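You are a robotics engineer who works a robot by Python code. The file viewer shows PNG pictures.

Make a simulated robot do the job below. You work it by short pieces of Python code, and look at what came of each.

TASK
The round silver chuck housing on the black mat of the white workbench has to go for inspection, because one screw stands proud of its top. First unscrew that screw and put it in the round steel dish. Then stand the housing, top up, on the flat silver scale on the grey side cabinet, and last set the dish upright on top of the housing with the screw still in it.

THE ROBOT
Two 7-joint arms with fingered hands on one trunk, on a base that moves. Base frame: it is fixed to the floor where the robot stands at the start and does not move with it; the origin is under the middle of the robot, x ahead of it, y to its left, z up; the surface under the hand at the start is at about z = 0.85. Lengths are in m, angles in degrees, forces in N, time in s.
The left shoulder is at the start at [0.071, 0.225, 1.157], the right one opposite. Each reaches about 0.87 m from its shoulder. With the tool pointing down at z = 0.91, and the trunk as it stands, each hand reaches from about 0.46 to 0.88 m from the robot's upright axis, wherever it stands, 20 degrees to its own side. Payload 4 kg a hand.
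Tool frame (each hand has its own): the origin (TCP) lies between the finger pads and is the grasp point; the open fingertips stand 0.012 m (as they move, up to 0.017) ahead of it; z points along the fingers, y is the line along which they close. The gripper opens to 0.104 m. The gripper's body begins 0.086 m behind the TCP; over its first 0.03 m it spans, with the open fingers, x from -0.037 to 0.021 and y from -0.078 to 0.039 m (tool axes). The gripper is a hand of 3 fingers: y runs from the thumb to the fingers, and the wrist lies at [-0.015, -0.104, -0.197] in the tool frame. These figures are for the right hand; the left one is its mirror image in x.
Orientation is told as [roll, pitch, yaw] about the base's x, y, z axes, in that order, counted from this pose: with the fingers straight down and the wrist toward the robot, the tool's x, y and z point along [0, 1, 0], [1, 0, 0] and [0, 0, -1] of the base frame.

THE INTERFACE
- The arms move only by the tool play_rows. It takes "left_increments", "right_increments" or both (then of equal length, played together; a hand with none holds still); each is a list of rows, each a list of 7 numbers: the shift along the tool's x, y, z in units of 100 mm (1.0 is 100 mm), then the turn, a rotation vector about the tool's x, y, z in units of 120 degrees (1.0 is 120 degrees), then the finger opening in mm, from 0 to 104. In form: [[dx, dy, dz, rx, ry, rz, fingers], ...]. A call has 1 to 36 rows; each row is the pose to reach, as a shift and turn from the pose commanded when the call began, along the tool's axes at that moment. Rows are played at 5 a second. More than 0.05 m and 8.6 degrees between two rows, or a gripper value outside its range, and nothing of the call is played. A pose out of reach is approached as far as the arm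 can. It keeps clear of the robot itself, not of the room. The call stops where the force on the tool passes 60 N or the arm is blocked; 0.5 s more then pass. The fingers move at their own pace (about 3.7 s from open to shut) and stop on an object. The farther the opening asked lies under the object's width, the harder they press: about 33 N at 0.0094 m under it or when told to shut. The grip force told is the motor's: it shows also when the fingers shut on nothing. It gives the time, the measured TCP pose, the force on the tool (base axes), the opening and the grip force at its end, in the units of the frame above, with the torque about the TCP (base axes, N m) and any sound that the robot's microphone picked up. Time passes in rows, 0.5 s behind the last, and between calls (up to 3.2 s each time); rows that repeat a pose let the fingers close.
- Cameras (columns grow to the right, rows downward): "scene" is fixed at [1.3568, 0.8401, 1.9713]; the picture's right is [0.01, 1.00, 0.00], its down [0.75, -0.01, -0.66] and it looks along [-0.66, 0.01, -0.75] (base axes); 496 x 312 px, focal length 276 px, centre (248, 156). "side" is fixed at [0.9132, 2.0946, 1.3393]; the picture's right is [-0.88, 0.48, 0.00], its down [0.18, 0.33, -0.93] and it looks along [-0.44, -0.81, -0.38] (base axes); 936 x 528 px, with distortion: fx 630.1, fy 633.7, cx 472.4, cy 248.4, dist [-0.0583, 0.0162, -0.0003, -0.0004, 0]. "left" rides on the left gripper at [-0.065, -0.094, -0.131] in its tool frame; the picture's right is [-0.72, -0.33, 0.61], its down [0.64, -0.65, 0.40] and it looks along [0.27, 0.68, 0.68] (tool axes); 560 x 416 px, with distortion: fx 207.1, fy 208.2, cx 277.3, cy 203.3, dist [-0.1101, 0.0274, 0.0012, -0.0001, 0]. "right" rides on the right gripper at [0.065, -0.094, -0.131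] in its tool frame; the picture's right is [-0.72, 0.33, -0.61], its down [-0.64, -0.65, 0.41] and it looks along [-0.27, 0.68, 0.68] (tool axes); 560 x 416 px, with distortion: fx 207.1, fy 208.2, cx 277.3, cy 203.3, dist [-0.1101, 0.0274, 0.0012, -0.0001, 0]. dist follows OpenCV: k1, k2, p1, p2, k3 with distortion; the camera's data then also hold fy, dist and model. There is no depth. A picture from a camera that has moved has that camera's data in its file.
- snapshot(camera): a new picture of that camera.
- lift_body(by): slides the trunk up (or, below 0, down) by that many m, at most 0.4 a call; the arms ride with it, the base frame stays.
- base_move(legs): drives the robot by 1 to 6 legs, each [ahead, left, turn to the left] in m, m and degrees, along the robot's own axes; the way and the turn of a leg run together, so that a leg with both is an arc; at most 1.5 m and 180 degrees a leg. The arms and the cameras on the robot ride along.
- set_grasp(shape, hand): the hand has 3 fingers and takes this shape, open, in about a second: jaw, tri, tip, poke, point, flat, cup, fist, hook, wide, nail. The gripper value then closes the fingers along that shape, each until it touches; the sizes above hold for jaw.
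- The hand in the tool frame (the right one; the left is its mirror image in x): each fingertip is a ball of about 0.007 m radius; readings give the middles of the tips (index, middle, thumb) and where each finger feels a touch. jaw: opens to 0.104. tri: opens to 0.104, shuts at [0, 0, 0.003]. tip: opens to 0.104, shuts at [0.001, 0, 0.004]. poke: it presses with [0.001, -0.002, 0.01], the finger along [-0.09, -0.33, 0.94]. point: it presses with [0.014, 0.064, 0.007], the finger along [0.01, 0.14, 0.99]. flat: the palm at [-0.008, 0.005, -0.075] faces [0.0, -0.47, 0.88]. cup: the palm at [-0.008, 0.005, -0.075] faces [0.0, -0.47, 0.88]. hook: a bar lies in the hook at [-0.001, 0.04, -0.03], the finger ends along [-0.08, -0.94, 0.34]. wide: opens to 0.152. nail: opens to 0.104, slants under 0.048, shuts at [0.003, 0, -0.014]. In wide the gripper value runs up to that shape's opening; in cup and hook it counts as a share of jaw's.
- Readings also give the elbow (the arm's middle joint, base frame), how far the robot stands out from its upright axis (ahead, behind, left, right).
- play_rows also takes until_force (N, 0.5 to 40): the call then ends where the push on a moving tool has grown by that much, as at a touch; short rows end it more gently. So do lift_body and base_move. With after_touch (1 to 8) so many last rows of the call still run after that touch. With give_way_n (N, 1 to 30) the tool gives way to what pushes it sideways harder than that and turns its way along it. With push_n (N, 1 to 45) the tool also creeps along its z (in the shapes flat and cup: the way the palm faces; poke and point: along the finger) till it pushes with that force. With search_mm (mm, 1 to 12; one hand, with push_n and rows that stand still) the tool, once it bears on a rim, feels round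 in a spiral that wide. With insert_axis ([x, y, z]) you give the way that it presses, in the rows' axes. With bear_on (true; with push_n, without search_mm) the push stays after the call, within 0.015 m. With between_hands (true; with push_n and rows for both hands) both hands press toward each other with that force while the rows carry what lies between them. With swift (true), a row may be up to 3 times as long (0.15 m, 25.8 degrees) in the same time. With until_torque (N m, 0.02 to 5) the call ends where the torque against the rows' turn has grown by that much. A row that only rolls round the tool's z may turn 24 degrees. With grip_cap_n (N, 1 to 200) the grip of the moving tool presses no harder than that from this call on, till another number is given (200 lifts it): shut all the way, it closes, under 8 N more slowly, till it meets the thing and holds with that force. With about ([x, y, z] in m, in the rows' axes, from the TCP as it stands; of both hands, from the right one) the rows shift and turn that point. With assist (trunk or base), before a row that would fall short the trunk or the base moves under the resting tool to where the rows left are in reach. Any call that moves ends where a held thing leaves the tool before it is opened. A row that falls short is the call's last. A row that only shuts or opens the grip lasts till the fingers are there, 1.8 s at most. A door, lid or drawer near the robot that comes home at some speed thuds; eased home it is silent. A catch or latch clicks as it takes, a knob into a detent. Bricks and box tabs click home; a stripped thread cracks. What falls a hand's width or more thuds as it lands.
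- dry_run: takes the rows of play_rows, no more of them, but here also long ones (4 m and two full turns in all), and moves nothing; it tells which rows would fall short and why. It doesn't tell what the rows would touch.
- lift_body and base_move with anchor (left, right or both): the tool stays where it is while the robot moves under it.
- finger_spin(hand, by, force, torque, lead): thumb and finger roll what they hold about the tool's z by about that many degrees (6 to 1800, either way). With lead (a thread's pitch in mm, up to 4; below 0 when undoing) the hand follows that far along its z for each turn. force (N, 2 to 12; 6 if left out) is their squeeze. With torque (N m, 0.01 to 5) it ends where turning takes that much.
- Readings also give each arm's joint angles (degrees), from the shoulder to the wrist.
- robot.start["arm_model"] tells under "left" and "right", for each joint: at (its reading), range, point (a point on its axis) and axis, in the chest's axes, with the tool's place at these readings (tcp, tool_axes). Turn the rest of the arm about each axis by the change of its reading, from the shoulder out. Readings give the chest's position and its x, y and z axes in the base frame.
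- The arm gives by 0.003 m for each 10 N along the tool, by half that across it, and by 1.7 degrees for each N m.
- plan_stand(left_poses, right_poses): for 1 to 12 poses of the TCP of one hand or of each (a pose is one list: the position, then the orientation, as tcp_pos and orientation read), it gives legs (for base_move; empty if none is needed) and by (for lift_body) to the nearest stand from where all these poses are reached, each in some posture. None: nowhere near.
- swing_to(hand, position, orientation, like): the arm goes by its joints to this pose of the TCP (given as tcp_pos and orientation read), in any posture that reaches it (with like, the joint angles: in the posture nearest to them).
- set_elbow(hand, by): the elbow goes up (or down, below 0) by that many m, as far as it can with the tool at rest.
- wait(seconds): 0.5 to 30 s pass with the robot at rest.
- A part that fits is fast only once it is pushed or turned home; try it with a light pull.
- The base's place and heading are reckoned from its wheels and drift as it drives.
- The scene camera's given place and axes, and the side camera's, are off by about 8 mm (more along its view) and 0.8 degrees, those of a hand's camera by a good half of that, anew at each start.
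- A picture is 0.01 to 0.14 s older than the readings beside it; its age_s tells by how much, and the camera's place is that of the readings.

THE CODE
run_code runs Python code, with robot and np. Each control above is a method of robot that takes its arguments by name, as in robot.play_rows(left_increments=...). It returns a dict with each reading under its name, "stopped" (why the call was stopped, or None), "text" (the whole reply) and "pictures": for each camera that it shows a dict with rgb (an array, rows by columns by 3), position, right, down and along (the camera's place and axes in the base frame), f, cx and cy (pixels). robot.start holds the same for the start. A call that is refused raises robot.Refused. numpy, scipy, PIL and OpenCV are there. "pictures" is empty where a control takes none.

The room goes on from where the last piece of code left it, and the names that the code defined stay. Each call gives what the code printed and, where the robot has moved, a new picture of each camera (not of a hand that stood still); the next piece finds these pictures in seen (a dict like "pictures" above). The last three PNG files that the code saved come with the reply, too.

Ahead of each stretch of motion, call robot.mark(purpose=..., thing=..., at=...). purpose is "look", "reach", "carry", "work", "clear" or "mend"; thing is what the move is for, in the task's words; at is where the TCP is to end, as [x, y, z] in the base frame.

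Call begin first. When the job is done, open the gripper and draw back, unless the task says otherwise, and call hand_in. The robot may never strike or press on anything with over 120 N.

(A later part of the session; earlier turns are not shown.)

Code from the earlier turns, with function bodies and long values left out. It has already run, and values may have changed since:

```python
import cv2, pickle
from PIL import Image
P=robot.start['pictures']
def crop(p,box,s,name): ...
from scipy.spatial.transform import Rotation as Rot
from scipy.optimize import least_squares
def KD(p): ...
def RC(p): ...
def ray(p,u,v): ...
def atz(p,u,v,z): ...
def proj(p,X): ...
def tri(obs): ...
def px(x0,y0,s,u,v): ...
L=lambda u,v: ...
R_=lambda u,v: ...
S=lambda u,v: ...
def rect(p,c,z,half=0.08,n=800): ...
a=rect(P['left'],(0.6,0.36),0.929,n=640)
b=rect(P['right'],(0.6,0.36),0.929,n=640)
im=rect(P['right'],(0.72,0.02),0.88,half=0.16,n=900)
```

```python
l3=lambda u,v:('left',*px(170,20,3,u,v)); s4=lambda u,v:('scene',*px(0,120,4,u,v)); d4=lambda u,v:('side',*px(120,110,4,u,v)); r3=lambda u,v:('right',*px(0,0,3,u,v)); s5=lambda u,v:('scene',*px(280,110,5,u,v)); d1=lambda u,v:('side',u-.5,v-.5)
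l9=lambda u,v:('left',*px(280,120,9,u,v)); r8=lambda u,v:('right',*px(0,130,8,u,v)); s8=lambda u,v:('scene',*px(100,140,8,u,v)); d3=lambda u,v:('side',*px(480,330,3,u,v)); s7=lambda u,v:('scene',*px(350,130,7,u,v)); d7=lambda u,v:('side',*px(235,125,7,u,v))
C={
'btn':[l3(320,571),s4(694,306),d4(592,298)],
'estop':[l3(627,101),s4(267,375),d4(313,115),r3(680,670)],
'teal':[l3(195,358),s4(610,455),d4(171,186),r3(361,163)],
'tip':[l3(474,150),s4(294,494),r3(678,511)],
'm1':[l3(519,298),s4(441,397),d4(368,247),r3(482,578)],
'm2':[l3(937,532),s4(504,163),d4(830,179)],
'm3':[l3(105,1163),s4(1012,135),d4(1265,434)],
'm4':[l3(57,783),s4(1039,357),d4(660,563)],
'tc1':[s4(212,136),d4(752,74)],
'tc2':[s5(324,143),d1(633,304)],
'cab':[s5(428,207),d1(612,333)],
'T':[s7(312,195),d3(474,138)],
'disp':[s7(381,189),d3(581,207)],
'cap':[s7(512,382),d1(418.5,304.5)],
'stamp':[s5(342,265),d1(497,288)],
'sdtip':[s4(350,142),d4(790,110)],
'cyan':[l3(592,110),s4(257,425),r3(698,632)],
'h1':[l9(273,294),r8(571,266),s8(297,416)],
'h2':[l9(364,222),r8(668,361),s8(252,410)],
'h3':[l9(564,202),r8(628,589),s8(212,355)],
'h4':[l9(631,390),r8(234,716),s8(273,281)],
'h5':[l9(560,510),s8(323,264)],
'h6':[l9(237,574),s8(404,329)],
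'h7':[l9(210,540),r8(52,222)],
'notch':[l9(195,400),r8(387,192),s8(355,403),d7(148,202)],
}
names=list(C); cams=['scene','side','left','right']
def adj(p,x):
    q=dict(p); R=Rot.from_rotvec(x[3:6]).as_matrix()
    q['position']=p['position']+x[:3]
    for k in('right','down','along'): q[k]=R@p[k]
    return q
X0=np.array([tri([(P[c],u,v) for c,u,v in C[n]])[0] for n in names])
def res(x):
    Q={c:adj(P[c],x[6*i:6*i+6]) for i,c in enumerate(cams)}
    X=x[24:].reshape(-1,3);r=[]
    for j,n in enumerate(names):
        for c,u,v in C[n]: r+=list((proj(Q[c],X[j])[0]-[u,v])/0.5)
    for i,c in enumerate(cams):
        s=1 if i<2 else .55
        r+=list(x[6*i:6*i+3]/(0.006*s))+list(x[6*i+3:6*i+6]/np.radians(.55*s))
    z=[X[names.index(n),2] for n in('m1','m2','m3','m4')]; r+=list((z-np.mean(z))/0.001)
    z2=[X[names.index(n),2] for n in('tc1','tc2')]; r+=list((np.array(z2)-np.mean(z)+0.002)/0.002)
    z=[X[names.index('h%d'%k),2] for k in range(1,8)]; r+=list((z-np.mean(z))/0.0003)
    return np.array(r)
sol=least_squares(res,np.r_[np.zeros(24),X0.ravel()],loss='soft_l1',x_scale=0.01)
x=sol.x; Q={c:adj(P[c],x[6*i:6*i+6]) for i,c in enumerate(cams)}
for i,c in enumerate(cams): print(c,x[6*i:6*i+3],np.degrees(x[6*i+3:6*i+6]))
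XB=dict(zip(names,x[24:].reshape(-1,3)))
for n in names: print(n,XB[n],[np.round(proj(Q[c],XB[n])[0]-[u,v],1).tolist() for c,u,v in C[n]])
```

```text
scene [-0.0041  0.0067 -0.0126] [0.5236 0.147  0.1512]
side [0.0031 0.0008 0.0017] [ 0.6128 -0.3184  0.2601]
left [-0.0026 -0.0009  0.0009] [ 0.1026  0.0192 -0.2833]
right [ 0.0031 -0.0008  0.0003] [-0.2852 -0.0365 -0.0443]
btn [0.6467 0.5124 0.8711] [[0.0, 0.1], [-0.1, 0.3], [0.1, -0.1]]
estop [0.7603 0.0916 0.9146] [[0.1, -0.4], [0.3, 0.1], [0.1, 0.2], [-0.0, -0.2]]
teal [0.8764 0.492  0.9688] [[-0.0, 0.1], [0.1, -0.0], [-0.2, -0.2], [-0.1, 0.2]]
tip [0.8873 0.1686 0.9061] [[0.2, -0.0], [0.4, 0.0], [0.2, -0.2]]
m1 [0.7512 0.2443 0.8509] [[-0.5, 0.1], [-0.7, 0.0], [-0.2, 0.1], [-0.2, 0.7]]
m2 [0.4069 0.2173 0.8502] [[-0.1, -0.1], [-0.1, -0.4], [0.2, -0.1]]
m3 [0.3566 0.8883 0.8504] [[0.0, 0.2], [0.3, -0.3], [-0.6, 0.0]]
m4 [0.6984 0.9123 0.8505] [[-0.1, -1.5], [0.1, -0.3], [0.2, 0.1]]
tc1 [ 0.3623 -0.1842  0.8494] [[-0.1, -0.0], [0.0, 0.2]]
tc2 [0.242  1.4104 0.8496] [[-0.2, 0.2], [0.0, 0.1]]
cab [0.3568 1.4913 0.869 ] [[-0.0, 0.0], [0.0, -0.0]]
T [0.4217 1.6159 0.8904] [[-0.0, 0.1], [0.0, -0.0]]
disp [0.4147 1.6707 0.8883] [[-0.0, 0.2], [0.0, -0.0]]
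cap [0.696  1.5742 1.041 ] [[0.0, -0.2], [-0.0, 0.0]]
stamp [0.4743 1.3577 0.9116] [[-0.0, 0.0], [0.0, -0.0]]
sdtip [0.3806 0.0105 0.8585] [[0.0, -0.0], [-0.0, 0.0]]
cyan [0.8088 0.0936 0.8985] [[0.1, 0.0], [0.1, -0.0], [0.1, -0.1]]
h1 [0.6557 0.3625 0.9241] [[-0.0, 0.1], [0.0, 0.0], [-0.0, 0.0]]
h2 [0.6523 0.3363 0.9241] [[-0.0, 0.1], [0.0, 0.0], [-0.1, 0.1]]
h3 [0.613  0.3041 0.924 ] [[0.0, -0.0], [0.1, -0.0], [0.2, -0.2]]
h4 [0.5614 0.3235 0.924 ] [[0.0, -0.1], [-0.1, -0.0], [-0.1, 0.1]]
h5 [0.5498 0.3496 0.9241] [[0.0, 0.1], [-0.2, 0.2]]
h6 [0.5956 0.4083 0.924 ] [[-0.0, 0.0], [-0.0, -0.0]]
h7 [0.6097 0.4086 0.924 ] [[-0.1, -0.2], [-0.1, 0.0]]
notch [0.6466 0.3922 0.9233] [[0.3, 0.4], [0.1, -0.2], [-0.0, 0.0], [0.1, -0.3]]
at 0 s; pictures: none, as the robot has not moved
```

```python
def at(o,z): return atz(Q[o[0]],o[1],o[2],z)
def tq(os): return tri([(Q[c],u,v) for c,u,v in os])
l30=lambda u,v:('left',*px(300,175,30,u,v)); d18=lambda u,v:('side',*px(245,135,18,u,v))
print('screw base',at(l30(465,370),0.924),at(d18(718,280),0.924))
print('head',tq([l30(320,348),d18(712,218)]))
def fitc(obs,z0=None,init=None):
    def r(x):
        z=z0 if z0 else x[3]
        out=[]
        th=np.linspace(0,2*np.pi,720)
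        pts=np.c_[x[0]+x[2]*np.cos(th),x[1]+x[2]*np.sin(th),np.full(720,z)]
        for o in obs:
            p=Q[o[0]] if isinstance(o[0],str) else o[0]
            c=proj(p,pts).astype(np.float32)
            out.append(cv2.pointPolygonTest(c.reshape(-1,1,2),(float(o[1]),float(o[2])),True))
        return out
    s=least_squares(r,init,diff_step=1e-4,x_scale=0.01); return s.x,np.round(s.fun,1)
print('housing',fitc([l9(170,470),l9(350,645),l9(682,310),l9(500,158),l9(600,522),l9(290,245),r8(737,460),r8(240,757),r8(600,655),r8(600,245),r8(220,165),s8(199,365),s8(418,315),s8(330,255),s8(285,431)],init=[.6,.36,.059,.924]))
print('dish rim',fitc([s8(601,235),s8(797,215),s8(710,148),s8(690,301),d7(540,345),d7(866,328),d7(700,291),d7(700,385),l3(352,685),l3(418,760),l3(400,712),l3(325,872),l3(290,848)],init=[.5,.57,.055,.88]))
print('dish floor',fitc([s8(632,260),s8(715,198),s8(783,240),s8(665,212),s8(760,208),l3(378,717),l3(340,735),l3(410,745)],init=[.5,.57,.04,.853]))
for o in [d3(55,290),d3(450,92),d3(805,297),d3(400,575)]: print(at(o,0.888))
for o in [s7(262,175),s7(468,160),s7(642,395)]: print(at(o,0.888))
Image.fromarray(np.hstack([rect(Q['scene'],(0.55,1.7),0.888,half=.3,n=600),rect(Q['side'],(0.55,1.7),0.888,half=.3,n=600)])).save('a.png')
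```

```text
screw base [0.5727 0.3982 0.924 ] [0.5725 0.4001 0.924 ]
head (array([0.573 , 0.4033, 0.9341]), [0.0, 0.0])
housing (array([0.6027, 0.3562, 0.0605, 0.924 ]), array([ 0.2,  0.1, -0.4, -0.3, -0.8, -0.5, -0.3,  0.3,  1. ,  0. ,  0.4,
       -0.1,  0. , -0.1, -0.5]))
dish rim (array([0.484 , 0.5557, 0.0587, 0.8876]), array([-0.1, -0.6,  0.1, -0.9,  0.3, -0.7, -0.7, -0.1, -0.1,  0. ,  0.3,
        0.3,  0.4]))
dish floor (array([0.4836, 0.5577, 0.0443, 0.8556]), array([-0.7,  0.2, -0.5, -0.1, -0.1, -0.9,  0.8,  0.8]))
[0.6224 1.613  0.888 ]
[0.4045 1.5817 0.888 ]
[0.3814 1.7519 0.888 ]
[0.5984 1.7804 0.888 ]
[0.3992 1.5876 0.888 ]
[0.3836 1.7487 0.888 ]
[0.5985 1.7794 0.888 ]
at 0 s; pictures: a.png
```

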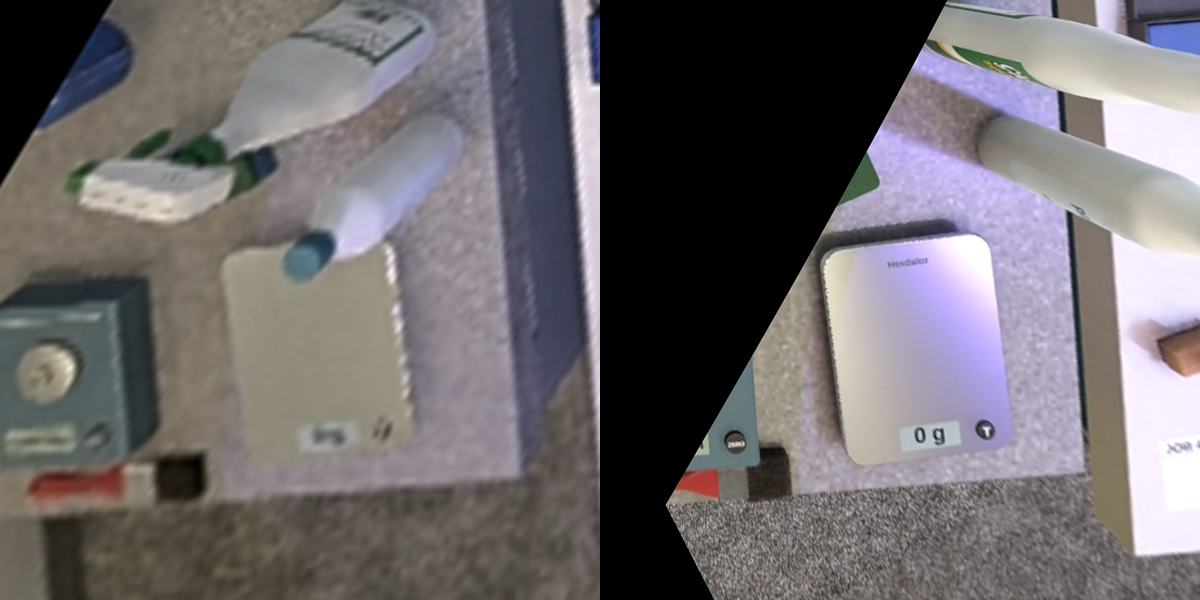

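```python
from scipy.spatial.transform import Slerp
from scipy.interpolate import CubicSpline
R0=np.array([[0,1,0],[1,0,0],[0,0,-1.]])
def Rm(o): return Rot.from_euler('xyz',o,degrees=True).as_matrix()@R0
ST=dict(robot.start)
def upd(r):
    ST.update({k:v for k,v in r.items() if k not in('pictures',)}); return r
def pose(h): return np.array(ST[h+'_tcp_pos'],float),Rm(ST[h+'_orientation'])
def bez(pts,t):
    pts=[np.array(p,float) for p in pts]
    while len(pts)>1: pts=[(1-t)*a+t*b for a,b in zip(pts[:-1],pts[1:])]
    return pts[0]
def mkrows(h,pts,ori=None,g=None,step=0.03,n=None,g0=None):
    p0,Ra=pose(h); Rb=Ra if ori is None else Rm(ori)
    ts=np.linspace(0,1,400); c=np.array([bez([p0]+list(pts),t) for t in ts])
    s=np.r_[0,np.cumsum(np.linalg.norm(np.diff(c,axis=0),axis=1))]
    rv=Rot.from_matrix(Ra.T@Rb).as_rotvec(); ang=np.degrees(np.linalg.norm(rv))
    if n is None: n=int(max(2,np.ceil(1.5*s[-1]/step),np.ceil(1.5*ang/7.5)))
    rows=[]
    for i in range(1,n+1):
        t=i/n; e=3*t*t-2*t**3
        p=np.array([np.interp(e*s[-1],s,c[:,k]) for k in range(3)])
        gg=g if g0 is None else g0+(g-g0)*t
        rows.append([*(Ra.T@(p-p0)*10),*(np.degrees(rv)*e/120),gg])
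    return [[float(v) for v in r] for r in rows]
def show(r,h):
    print('stopped:',r.get('stopped'),'t',r.get('time_s'))
    for k in r:
        if k.startswith(h) : print(' ',k,r[k])
    for k in r:
        if not k.startswith(('left','right')) and k not in('text','pictures','stopped','time_s','chest axes'): print(' ',k,r[k])
def longrows(h,lst):
    p0,Ra=pose(h)
    return [[*map(float,Ra.T@(np.array(p)-p0)*10),*map(float,np.degrees(Rot.from_matrix(Ra.T@Rm(o)).as_rotvec())/120),50] for p,o in lst]
for yaw in (0,15):
    print(robot.dry_run(left_increments=longrows('left',[((.573,.401,1.0),(0,0,yaw)),((.573,.401,.935),(0,0,yaw)),((.573,.401,.97),(0,0,yaw)),((.484,.556,.95),(0,0,yaw)),((.484,.556,.865),(0,0,yaw)),((.52,.35,1.05),(0,0,yaw))]))['text'])
for dy in(0,0.2,.3):
  for yaw in (0,30):
    print(dy,yaw,robot.dry_run(right_increments=longrows('right',[((.62,.356-dy,1.0),(0,0,yaw)),((.62,.356-dy,.895),(0,0,yaw))]))['text'])
for u,v in[(393,72),(450,146),(270,79),(150,82),(30,125)]: print(atz(Q['scene'],u,v,0))
```

```text
every row is in reach
left fingertips at the last pose, as now bent (base frame): [[0.577, 0.344, 1.048], [0.578, 0.361, 1.047], [0.46, 0.349, 1.049]]
every row is in reach
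left fingertips at the last pose, as now bent (base frame): [[0.577, 0.359, 1.048], [0.573, 0.376, 1.047], [0.462, 0.334, 1.049]]
0 0 right hand would fall short: row 1, 2 (row 1: the arm would meet the robot's body; short by 0.132 m and 0.0 degrees; no clear posture reaches the last pose from here; it does with the base 0.141 m ahead and 0.141 to the left; with assist the robot looks for a place from which the rows are in reach)
right fingertips at the last pose, as now bent (base frame): [[0.677, 0.361, 0.893], [0.678, 0.344, 0.892], [0.56, 0.355, 0.894]]
0 30 right hand would fall short: row 1, 2 (row 1: the arm would meet the robot's body; short by 0.093 m and 9.0 degrees; no clear posture reaches the last pose from here; it does with the base 0.071 m ahead and 0.071 to the left; with assist the robot looks for a place from which the rows are in reach)
right fingertips at the last pose, as now bent (base frame): [[0.666, 0.389, 0.893], [0.676, 0.375, 0.892], [0.568, 0.326, 0.894]]
0.2 0 every row is in reach
right fingertips at the last pose, as now bent (base frame): [[0.677, 0.161, 0.893], [0.678, 0.144, 0.892], [0.56, 0.155, 0.894]]
0.2 30 every row is in reach
right fingertips at the last pose, as now bent (base frame): [[0.666, 0.189, 0.893], [0.675, 0.175, 0.892], [0.568, 0.126, 0.893]]
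0.3 0 every row is in reach
right fingertips at the last pose, as now bent (base frame): [[0.677, 0.061, 0.893], [0.678, 0.044, 0.892], [0.56, 0.055, 0.893]]
0.3 30 every row is in reach
right fingertips at the last pose, as now bent (base frame): [[0.666, 0.089, 0.893], [0.675, 0.075, 0.892], [0.568, 0.026, 0.893]]
[-1.8302  2.77    0.    ]
[-0.5055  2.8655  0.    ]
[-1.6555  1.1569  0.    ]
[-1.5776 -0.325   0.    ]
[-0.7914 -1.3864  0.    ]
at 0 s; pictures: scene, side
```

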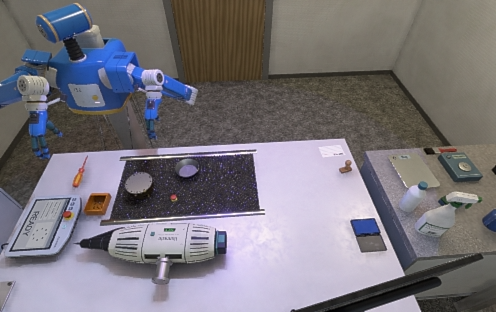

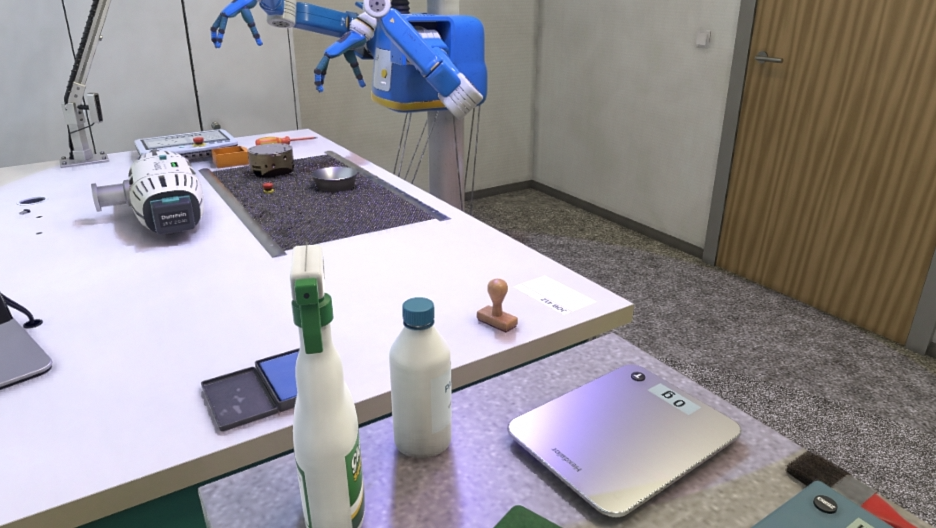

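```python
robot.mark(purpose='reach',thing='screw that stands proud of the chuck housing',at=[0.573,0.401,0.937])
r=upd(robot.set_grasp(shape='tip',hand='left')); show(r,'left')
r=upd(robot.play_rows(left_increments=mkrows('left',[(.565,.402,1.06),(.572,.401,0.975)],(0,0,0),26,n=14))); show(r,'left')
V1=r['pictures']; r1=r; print(V1.keys())
V1['left']=robot.snapshot(camera='left')['pictures']['left']
crop(V1['left'],(160,130,400,370),4,'a.png')
```

```text
stopped: None t 0.9
  left_tcp_pos [0.4069, 0.4308, 1.0878]
  left_orientation [-0.1, 0.1, -0.1]
  left_wrist_force [0.3, 0.1, 0.4]
  left_moment [-0.02, -0.03, 0.04]
  left_opening 0.0983
  left_gripper_force 0.1
  left_shape tip
  left_fingertips [[-0.0009, 0.0579, 0.003], [0.0081, -0.0025, -0.0418], [-0.0004, -0.0597, 0.0024]]
  left_joint angles [1.5, 67.3, 41.0, 126.2, 76.5, -103.3, 20.8]
  left_elbow [0.0996, 0.5256, 1.0524]
  trunk travel left (down, up) [-0.572, 0.368]
  robot x, y, heading [0.0026, -0.0039, 0.2]
  stands out [0.68, 0.306, 0.603, 0.313]
  chest position [0.0026, 0.0035, 1.1564]
stopped: None t 4.8
  left_tcp_pos [0.5706, 0.4, 0.9753]
  left_orientation [-0.1, 0.1, -0.1]
  left_wrist_force [0.1, -0.2, 0.3]
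  left_moment [-0.02, 0.03, -0.01]
  left_opening 0.0226
  left_gripper_force 0.0
  left_shape tip
  left_fingertips [[0.0001, 0.0197, 0.0033], [0.0089, -0.004, -0.0479], [0.0005, -0.0203, 0.0036]]
  left_joint angles [21.6, 67.5, -3.1, 106.7, 60.1, -78.9, 23.2]
  left_elbow [0.1813, 0.511, 1.0597]
  left joints allow a turn about the tool's z of [180.0, -160.0]
  trunk travel left (down, up) [-0.572, 0.368]
  robot x, y, heading [0.0026, -0.0039, 0.2]
  stands out [0.68, 0.306, 0.591, 0.313]
  chest position [0.0028, 0.0027, 1.1567]
dict_keys([])
at 5 s; pictures: scene, left, side, a.png
```

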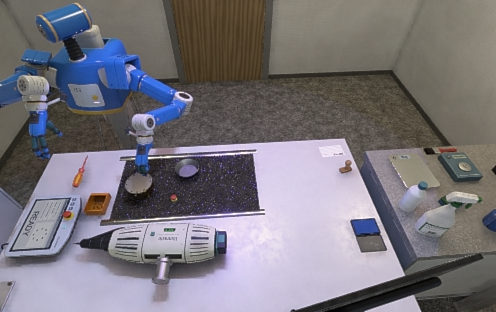

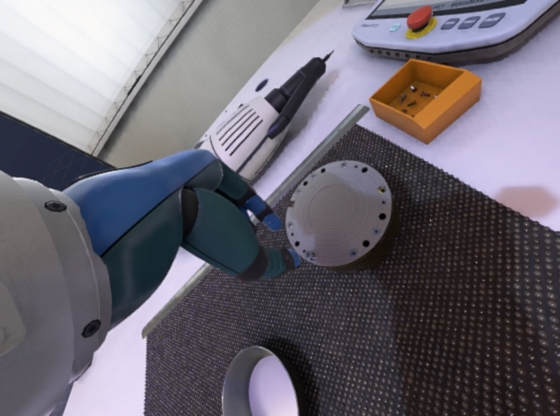

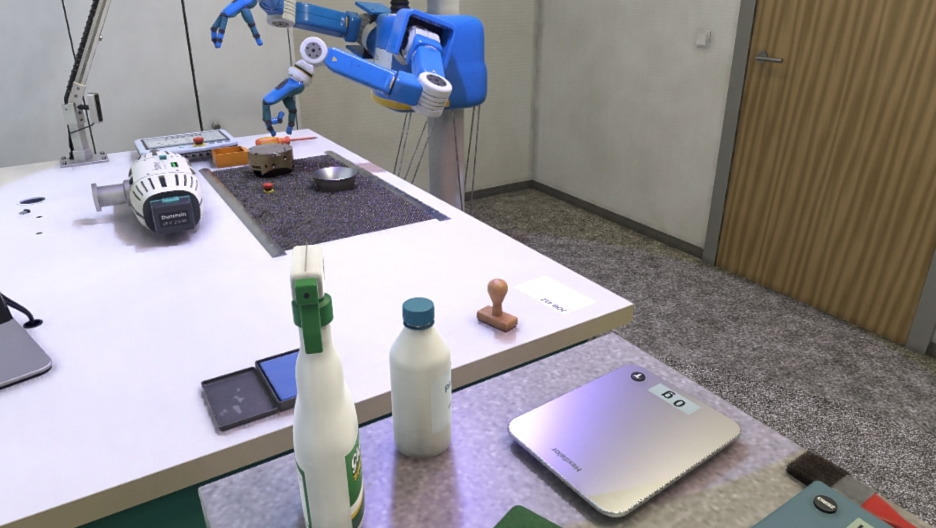

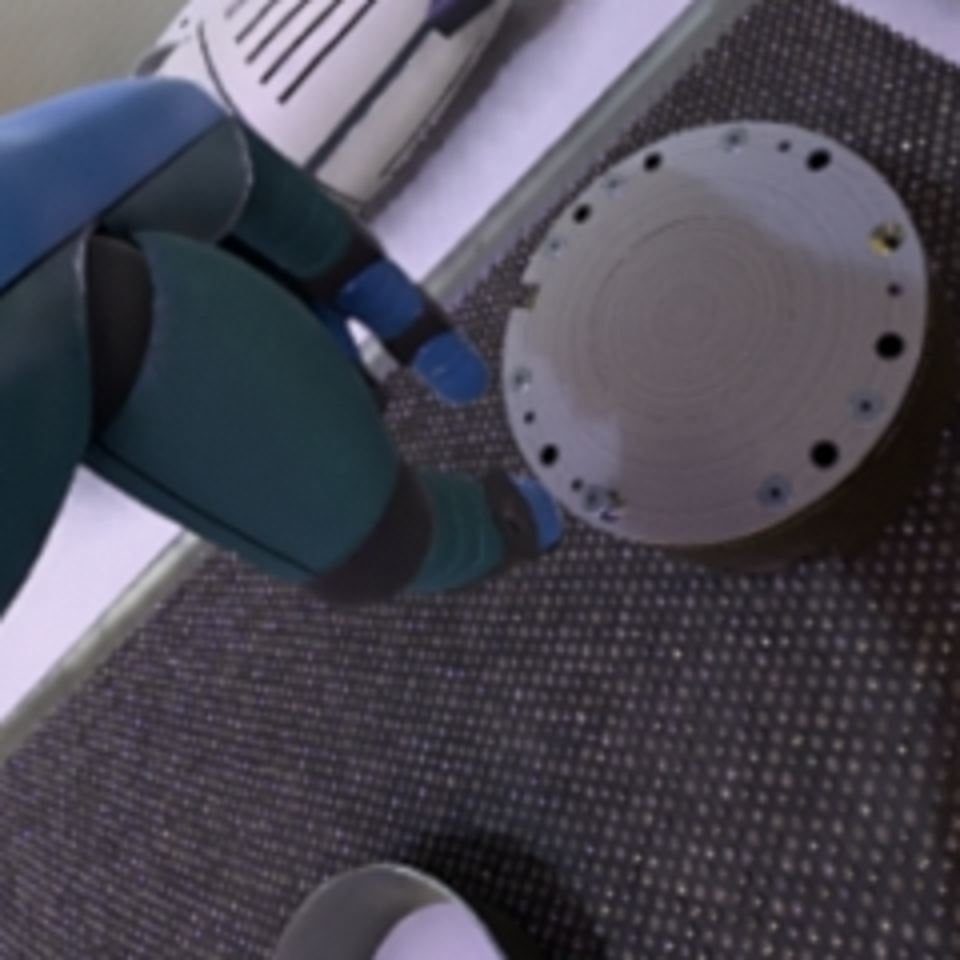

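```python
def snap(cam,n=6):
    ps=[robot.snapshot(camera=cam)['pictures'][cam] for i in range(n)]
    q=dict(ps[-1]); q['rgb']=np.mean([p['rgb'] for p in ps],0).round().astype(np.uint8); return q
rr=robot.snapshot(camera='left'); print(rr['text'])
A1=snap('left'); print(A1['position'],V1['left']['position'],seen['left']['position'])
crop(A1,(290,235,330,275),22,'a.png')
crop(A1,(275,150,400,275),8,'b.png')
D1=snap('side'); crop(D1,(245,110,305,180),13,'c.png')
```

```text
taken
[0.4753 0.337  1.1079] [0.4753 0.337  1.1079] [0.4753 0.337  1.1079]
at 5 s; pictures: a.png, b.png, c.png
```

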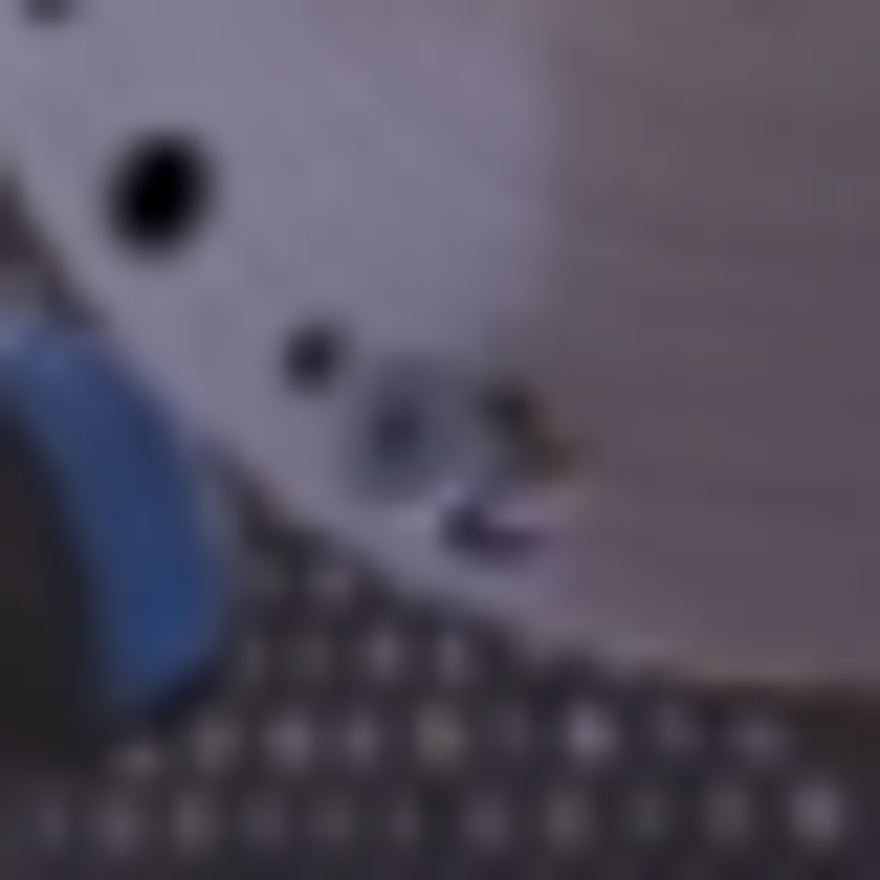

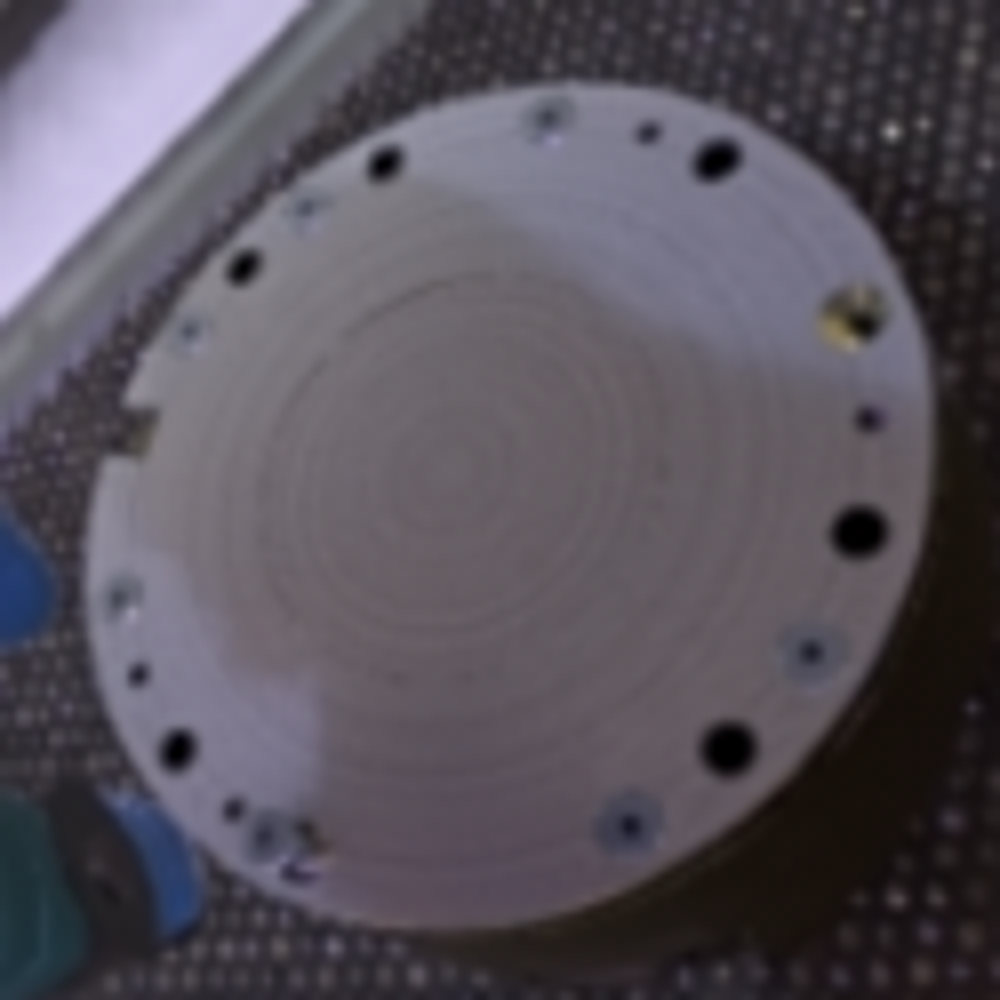

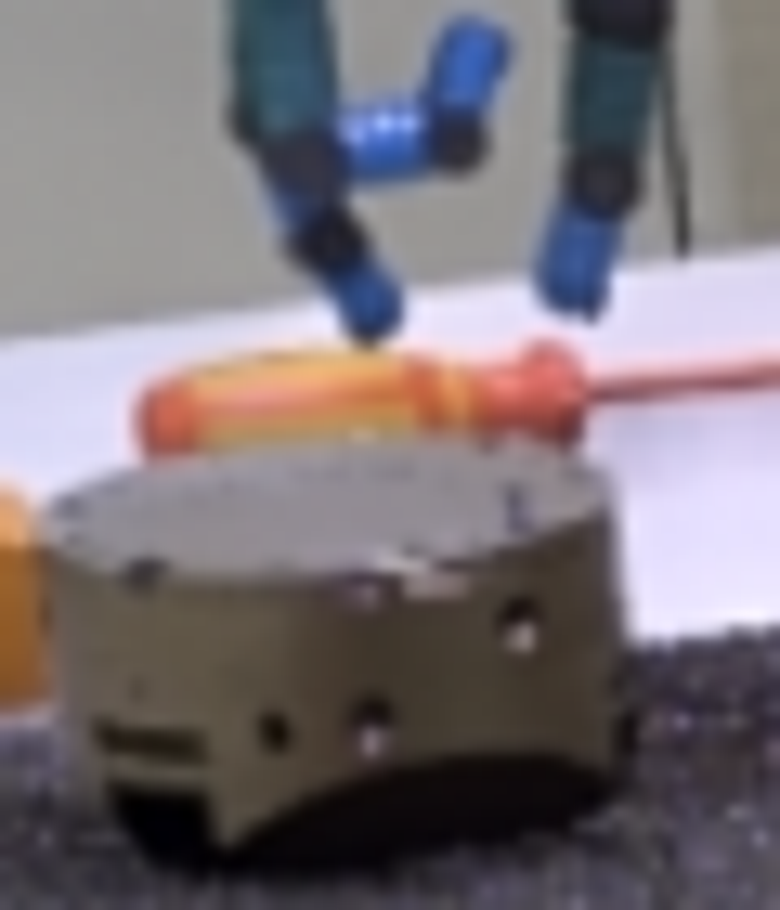

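```python
print(rr.keys()); print({k:v for k,v in A1.items() if k!='rgb'})
print(robot.dry_run(left_increments=[[0,0,0,0,0,0,26]])['text'])
P['L1']=A1
a8=lambda u,v:('L1',*px(275,150,8,u,v)); a22=lambda u,v:('L1',*px(290,235,22,u,v)); a4=lambda u,v:('L1',*px(160,130,4,u,v)); d13=lambda u,v:('side',*px(245,110,13,u,v))
def refine(o,rad=3.5):
    c,u,v=o; g=P[c]['rgb'].astype(float).mean(2)
    for it in range(5):
        yy,xx=np.mgrid[0:g.shape[0],0:g.shape[1]]; d=np.hypot(xx-u,yy-v)
        bg=np.percentile(g[(d>rad-1)&(d<rad+.7)],50); w=np.clip(bg-g-4,0,None)*(d<rad)
        u,v=(w*xx).sum()/w.sum(),(w*yy).sum()/w.sum()
    return (c,u,v)
new={'h1':a8(243,267),'h2':a8(385,163),'h3':a8(717,160),'h4':a8(859,531),'h5':a8(728,748),'h6':a8(177,750),'h7':a8(138,674),'m1':('L1',358.5,122.5),'tip':('L1',333.3,50)}
for k,o in new.items():
    if k[0]=='h': C[k]=[q for q in C[k] if q[0]!='L1']+[o]
C['head']=[a22(400,432),l30(385,338),d18(712,232)]
p1,Rt=pose('left'); ft=np.array(ST['left_fingertips'])@Rt.T+p1
print(ft)
for nm,cam in(('raw',A1),):
    print((proj(cam,ft)+.5-[160,130])*4)
print((proj(Q['side'],ft)+.5-[245,110])*13)
names=list(C)
def BA(C,views,extra=None):
    names=list(C); nv=len(views)
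    X0=np.array([XB[n] if n in XB else tri([(P[c],u,v) for c,u,v in C[n]])[0] for n in names])
    def cam(x):
        Qq={c:adj(P[c],x[6*i:6*i+6]) for i,c in enumerate(cams)}
        for j,(vn,base) in enumerate(views):
            i=cams.index(base); M=RC(P[vn]).T@RC(P[base]); y=x[6*i:6*i+6]
            Qq[vn]=adj(P[vn],np.r_[M@y[:3],M@y[3:]]+x[24+6*j:30+6*j])
        return Qq
    def res(x):
        Qq=cam(x); X=x[24+6*nv:].reshape(-1,3);r=[]
        for j,n in enumerate(names):
            for c,u,v in C[n]: r+=list((proj(Qq[c],X[j])[0]-[u,v])/(0.2 if n[0]=='h' and n!='head' else 0.5))
        for i,c in enumerate(cams):
            s=1 if i<2 else .55
            r+=list(x[6*i:6*i+3]/(0.006*s))+list(x[6*i+3:6*i+6]/np.radians(.55*s))
        for j in range(nv): r+=list(x[24+6*j:27+6*j]/0.0012)+list(x[27+6*j:30+6*j]/np.radians(.15))
        z=[X[names.index(n),2] for n in('m1','m2','m3','m4')]; r+=list((z-np.mean(z))/0.001)
        z2=[X[names.index(n),2] for n in('tc1','tc2')]; r+=list((np.array(z2)-np.mean(z)+0.002)/0.002)
        z=[X[names.index('h%d'%k),2] for k in range(1,8)]; r+=list((z-np.mean(z))/0.0003)
        for (c,u,v),Xk,sg in extra or []: r+=list((proj(Qq[c],Xk)[0]-[u,v])/sg)
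        return np.array(r)
    sol=least_squares(res,np.r_[np.zeros(24+6*nv),X0.ravel()],loss='soft_l1',x_scale=0.01); x=sol.x
    for i,c in enumerate(cams+[v[0] for v in views]): print(c,x[6*i:6*i+3],np.degrees(x[6*i+3:6*i+6]))
    return cam(x),dict(zip(names,x[24+6*nv:].reshape(-1,3))),x
for ex in (None,[(d13(370,306),ft[0],.5),(d13(572,283),ft[2],.5),(a4(458,374),ft[0],1.0)]):
    Q2,X2,x2=BA(C,[('L1','left')],ex)
    print({k:X2[k] for k in('h1','h4','h6','head','m1')})
    zt=X2['h6'][2]; print('base',atz(Q2['L1'],*a22(510,470)[1:],zt),[atz(Q2['L1'],*a22(400,432)[1:],zt+h) for h in(.005,.007,.009)])
    print((proj(Q2['L1'],ft)+.5-[160,130])*4,(proj(Q2['side'],ft)+.5-[245,110])*13)
crop(A1,(245,205,315,290),12,'a.png')
Image.fromarray(rect(Q2['L1'],(0.6,0.36),zt,n=960)).save('b.png')
```

```text
dict_keys(['stopped', 'text', 'taken', 'pictures'])
{'position': array([0.4753, 0.337 , 1.1079]), 'right': array([-0.3267, -0.7204, -0.6118]), 'down': array([-0.6539,  0.6397, -0.4039]), 'along': array([ 0.6824,  0.2682, -0.6801]), 'f': 207.1, 'cx': 277.3, 'cy': 203.3, 'fy': 208.2, 'dist': array([-0.1101,  0.0274,  0.0012, -0.0001,  0.    ]), 'model': 'radial', 'age_s': 0.038}
every row is in reach
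left fingertips at the last pose, as now bent (base frame): [[0.591, 0.401, 0.972], [0.567, 0.41, 1.023], [0.55, 0.401, 0.973]]
[[0.5903 0.4001 0.972 ]
 [0.5667 0.409  1.0232]
 [0.5503 0.4005 0.9717]]
[[471.9383 384.0123]
 [294.6184 416.9865]
 [537.7478 534.407 ]]
[[404.4873 305.9951]
 [502.6801  49.5911]
 [600.8208 285.8299]]
scene [-0.0054  0.0062 -0.0148] [0.5217 0.1926 0.1727]
side [ 0.0022 -0.0013  0.0017] [ 0.6234 -0.2922  0.2656]
left [-0.0019 -0.0007  0.0008] [ 0.1264  0.0811 -0.2829]
right [ 0.003  -0.0003  0.0004] [-0.2835  0.0201 -0.0285]
L1 [ 0.0025 -0.0004 -0.0002] [-0.0219 -0.0522 -0.0491]
{'h1': array([0.655 , 0.3629, 0.9246]), 'h4': array([0.5608, 0.3238, 0.9245]), 'h6': array([0.595 , 0.4086, 0.9246]), 'head': array([0.5723, 0.4005, 0.9318]), 'm1': array([0.7504, 0.245 , 0.8514])}
base [0.5714 0.3993 0.9246] [array([0.5736, 0.4013, 0.9296]), array([0.5725, 0.4006, 0.9316]), array([0.5714, 0.3999, 0.9336])]
[[470.4912 392.1709]
 [293.4093 428.0768]
 [536.8864 542.9001]] [[402.5277 307.9201]
 [500.96    51.2572]
 [599.1451 287.8024]]
scene [-0.0088  0.0056 -0.017 ] [0.5066 0.2665 0.112 ]
side [-0.0001 -0.0011  0.0008] [ 0.6341 -0.2672  0.1728]
left [-0.007  -0.0006 -0.0001] [ 0.1173  0.1383 -0.3261]
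right [-0.0012 -0.0007 -0.0003] [-0.2888  0.2019 -0.0218]
L1 [ 0.0025 -0.0005 -0.0003] [-0.0335 -0.0492 -0.0465]
{'h1': array([0.6497, 0.3626, 0.9232]), 'h4': array([0.5554, 0.3236, 0.9231]), 'h6': array([0.5897, 0.4084, 0.9232]), 'head': array([0.567 , 0.4003, 0.9305]), 'm1': array([0.7448, 0.2446, 0.85  ])}
base [0.5661 0.3991 0.9232] [array([0.5683, 0.4011, 0.9282]), array([0.5672, 0.4004, 0.9302]), array([0.5661, 0.3997, 0.9322])]
[[458.7465 374.0833]
 [281.5951 403.379 ]
 [522.4825 519.6916]] [[374.8296 304.5122]
 [473.2464  47.5411]
 [571.8477 284.4187]]
at 5 s; pictures: scene, side, a.png, b.png
```

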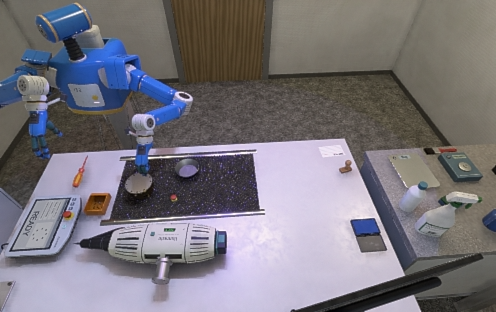

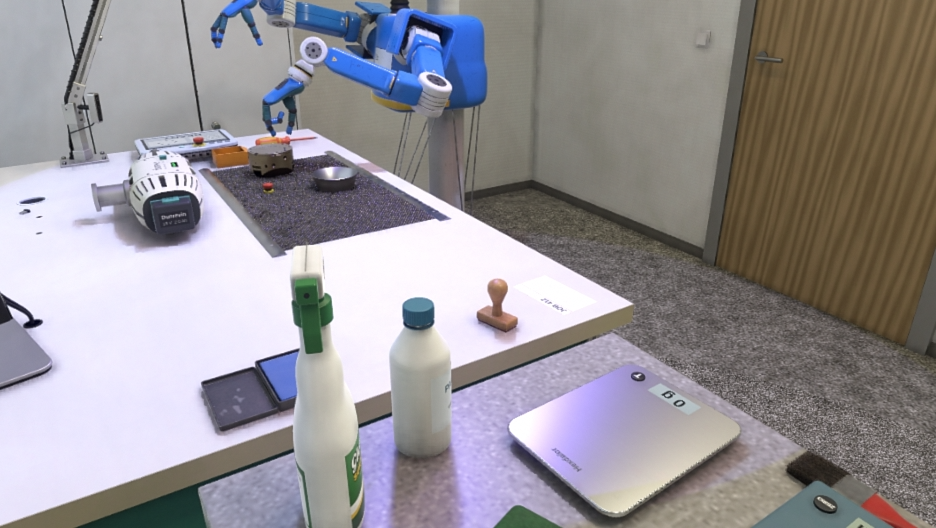

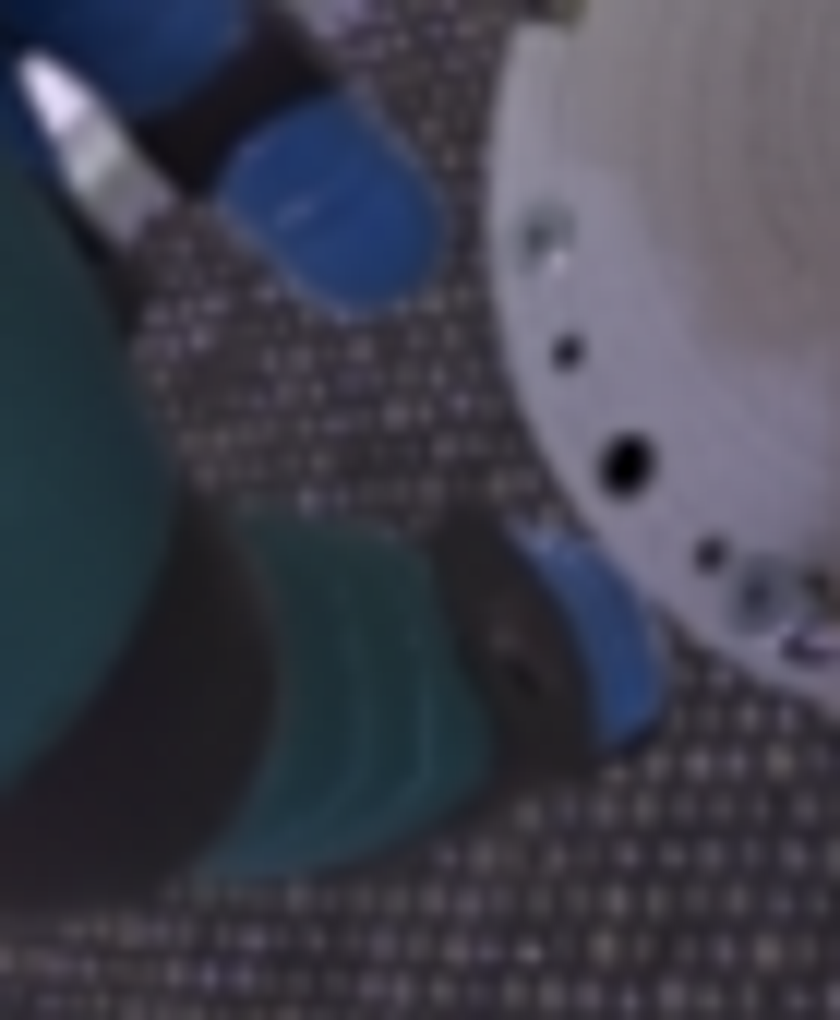

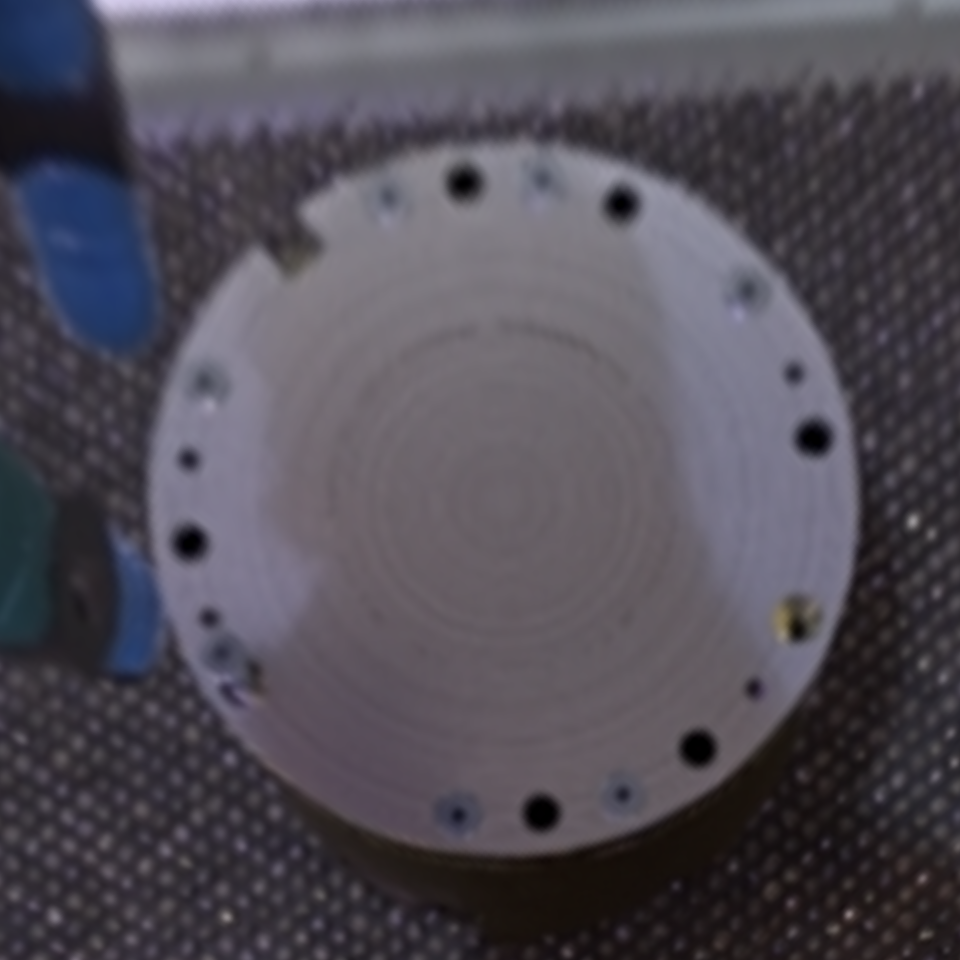

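```python
r=upd(robot.play_rows(left_increments=mkrows('left',[(.5673,.400,.96),(.5673,.400,0.938)],None,18,n=6,g0=26),until_force=3)); show(r,'left')
A2=snap('left'); D2=snap('side'); print(A2['position'])
crop(A2,(255,205,315,275),14,'a.png'); crop(A2,(250,120,400,270),7,'b.png'); crop(D2,(245,110,305,180),13,'c.png')
```

```text
stopped: None t 7.0
  left_tcp_pos [0.5679, 0.4006, 0.9391]
  left_orientation [-0.1, 0.1, -0.1]
  left_wrist_force [0.5, 0.8, -0.6]
  left_moment [0.04, 0.0, -0.02]
  left_opening 0.0175
  left_gripper_force 0.1
  left_shape tip
  left_fingertips [[-0.0004, 0.0167, 0.0039], [0.0089, -0.004, -0.0479], [0.0, -0.0167, 0.0034]]
  left_joint angles [17.7, 65.7, -4.1, 106.9, 57.2, -75.0, 22.9]
  left_elbow [0.1683, 0.512, 1.0447]
  left joints allow a turn about the tool's z of [180.0, -150.0]
  trunk travel left (down, up) [-0.572, 0.368]
  robot x, y, heading [0.0026, -0.0039, 0.2]
  stands out [0.68, 0.306, 0.588, 0.313]
  chest position [0.0028, 0.0027, 1.1567]
[0.4731 0.3359 1.0712]
at 7 s; pictures: scene, left, side, a.png, b.png, c.png
```

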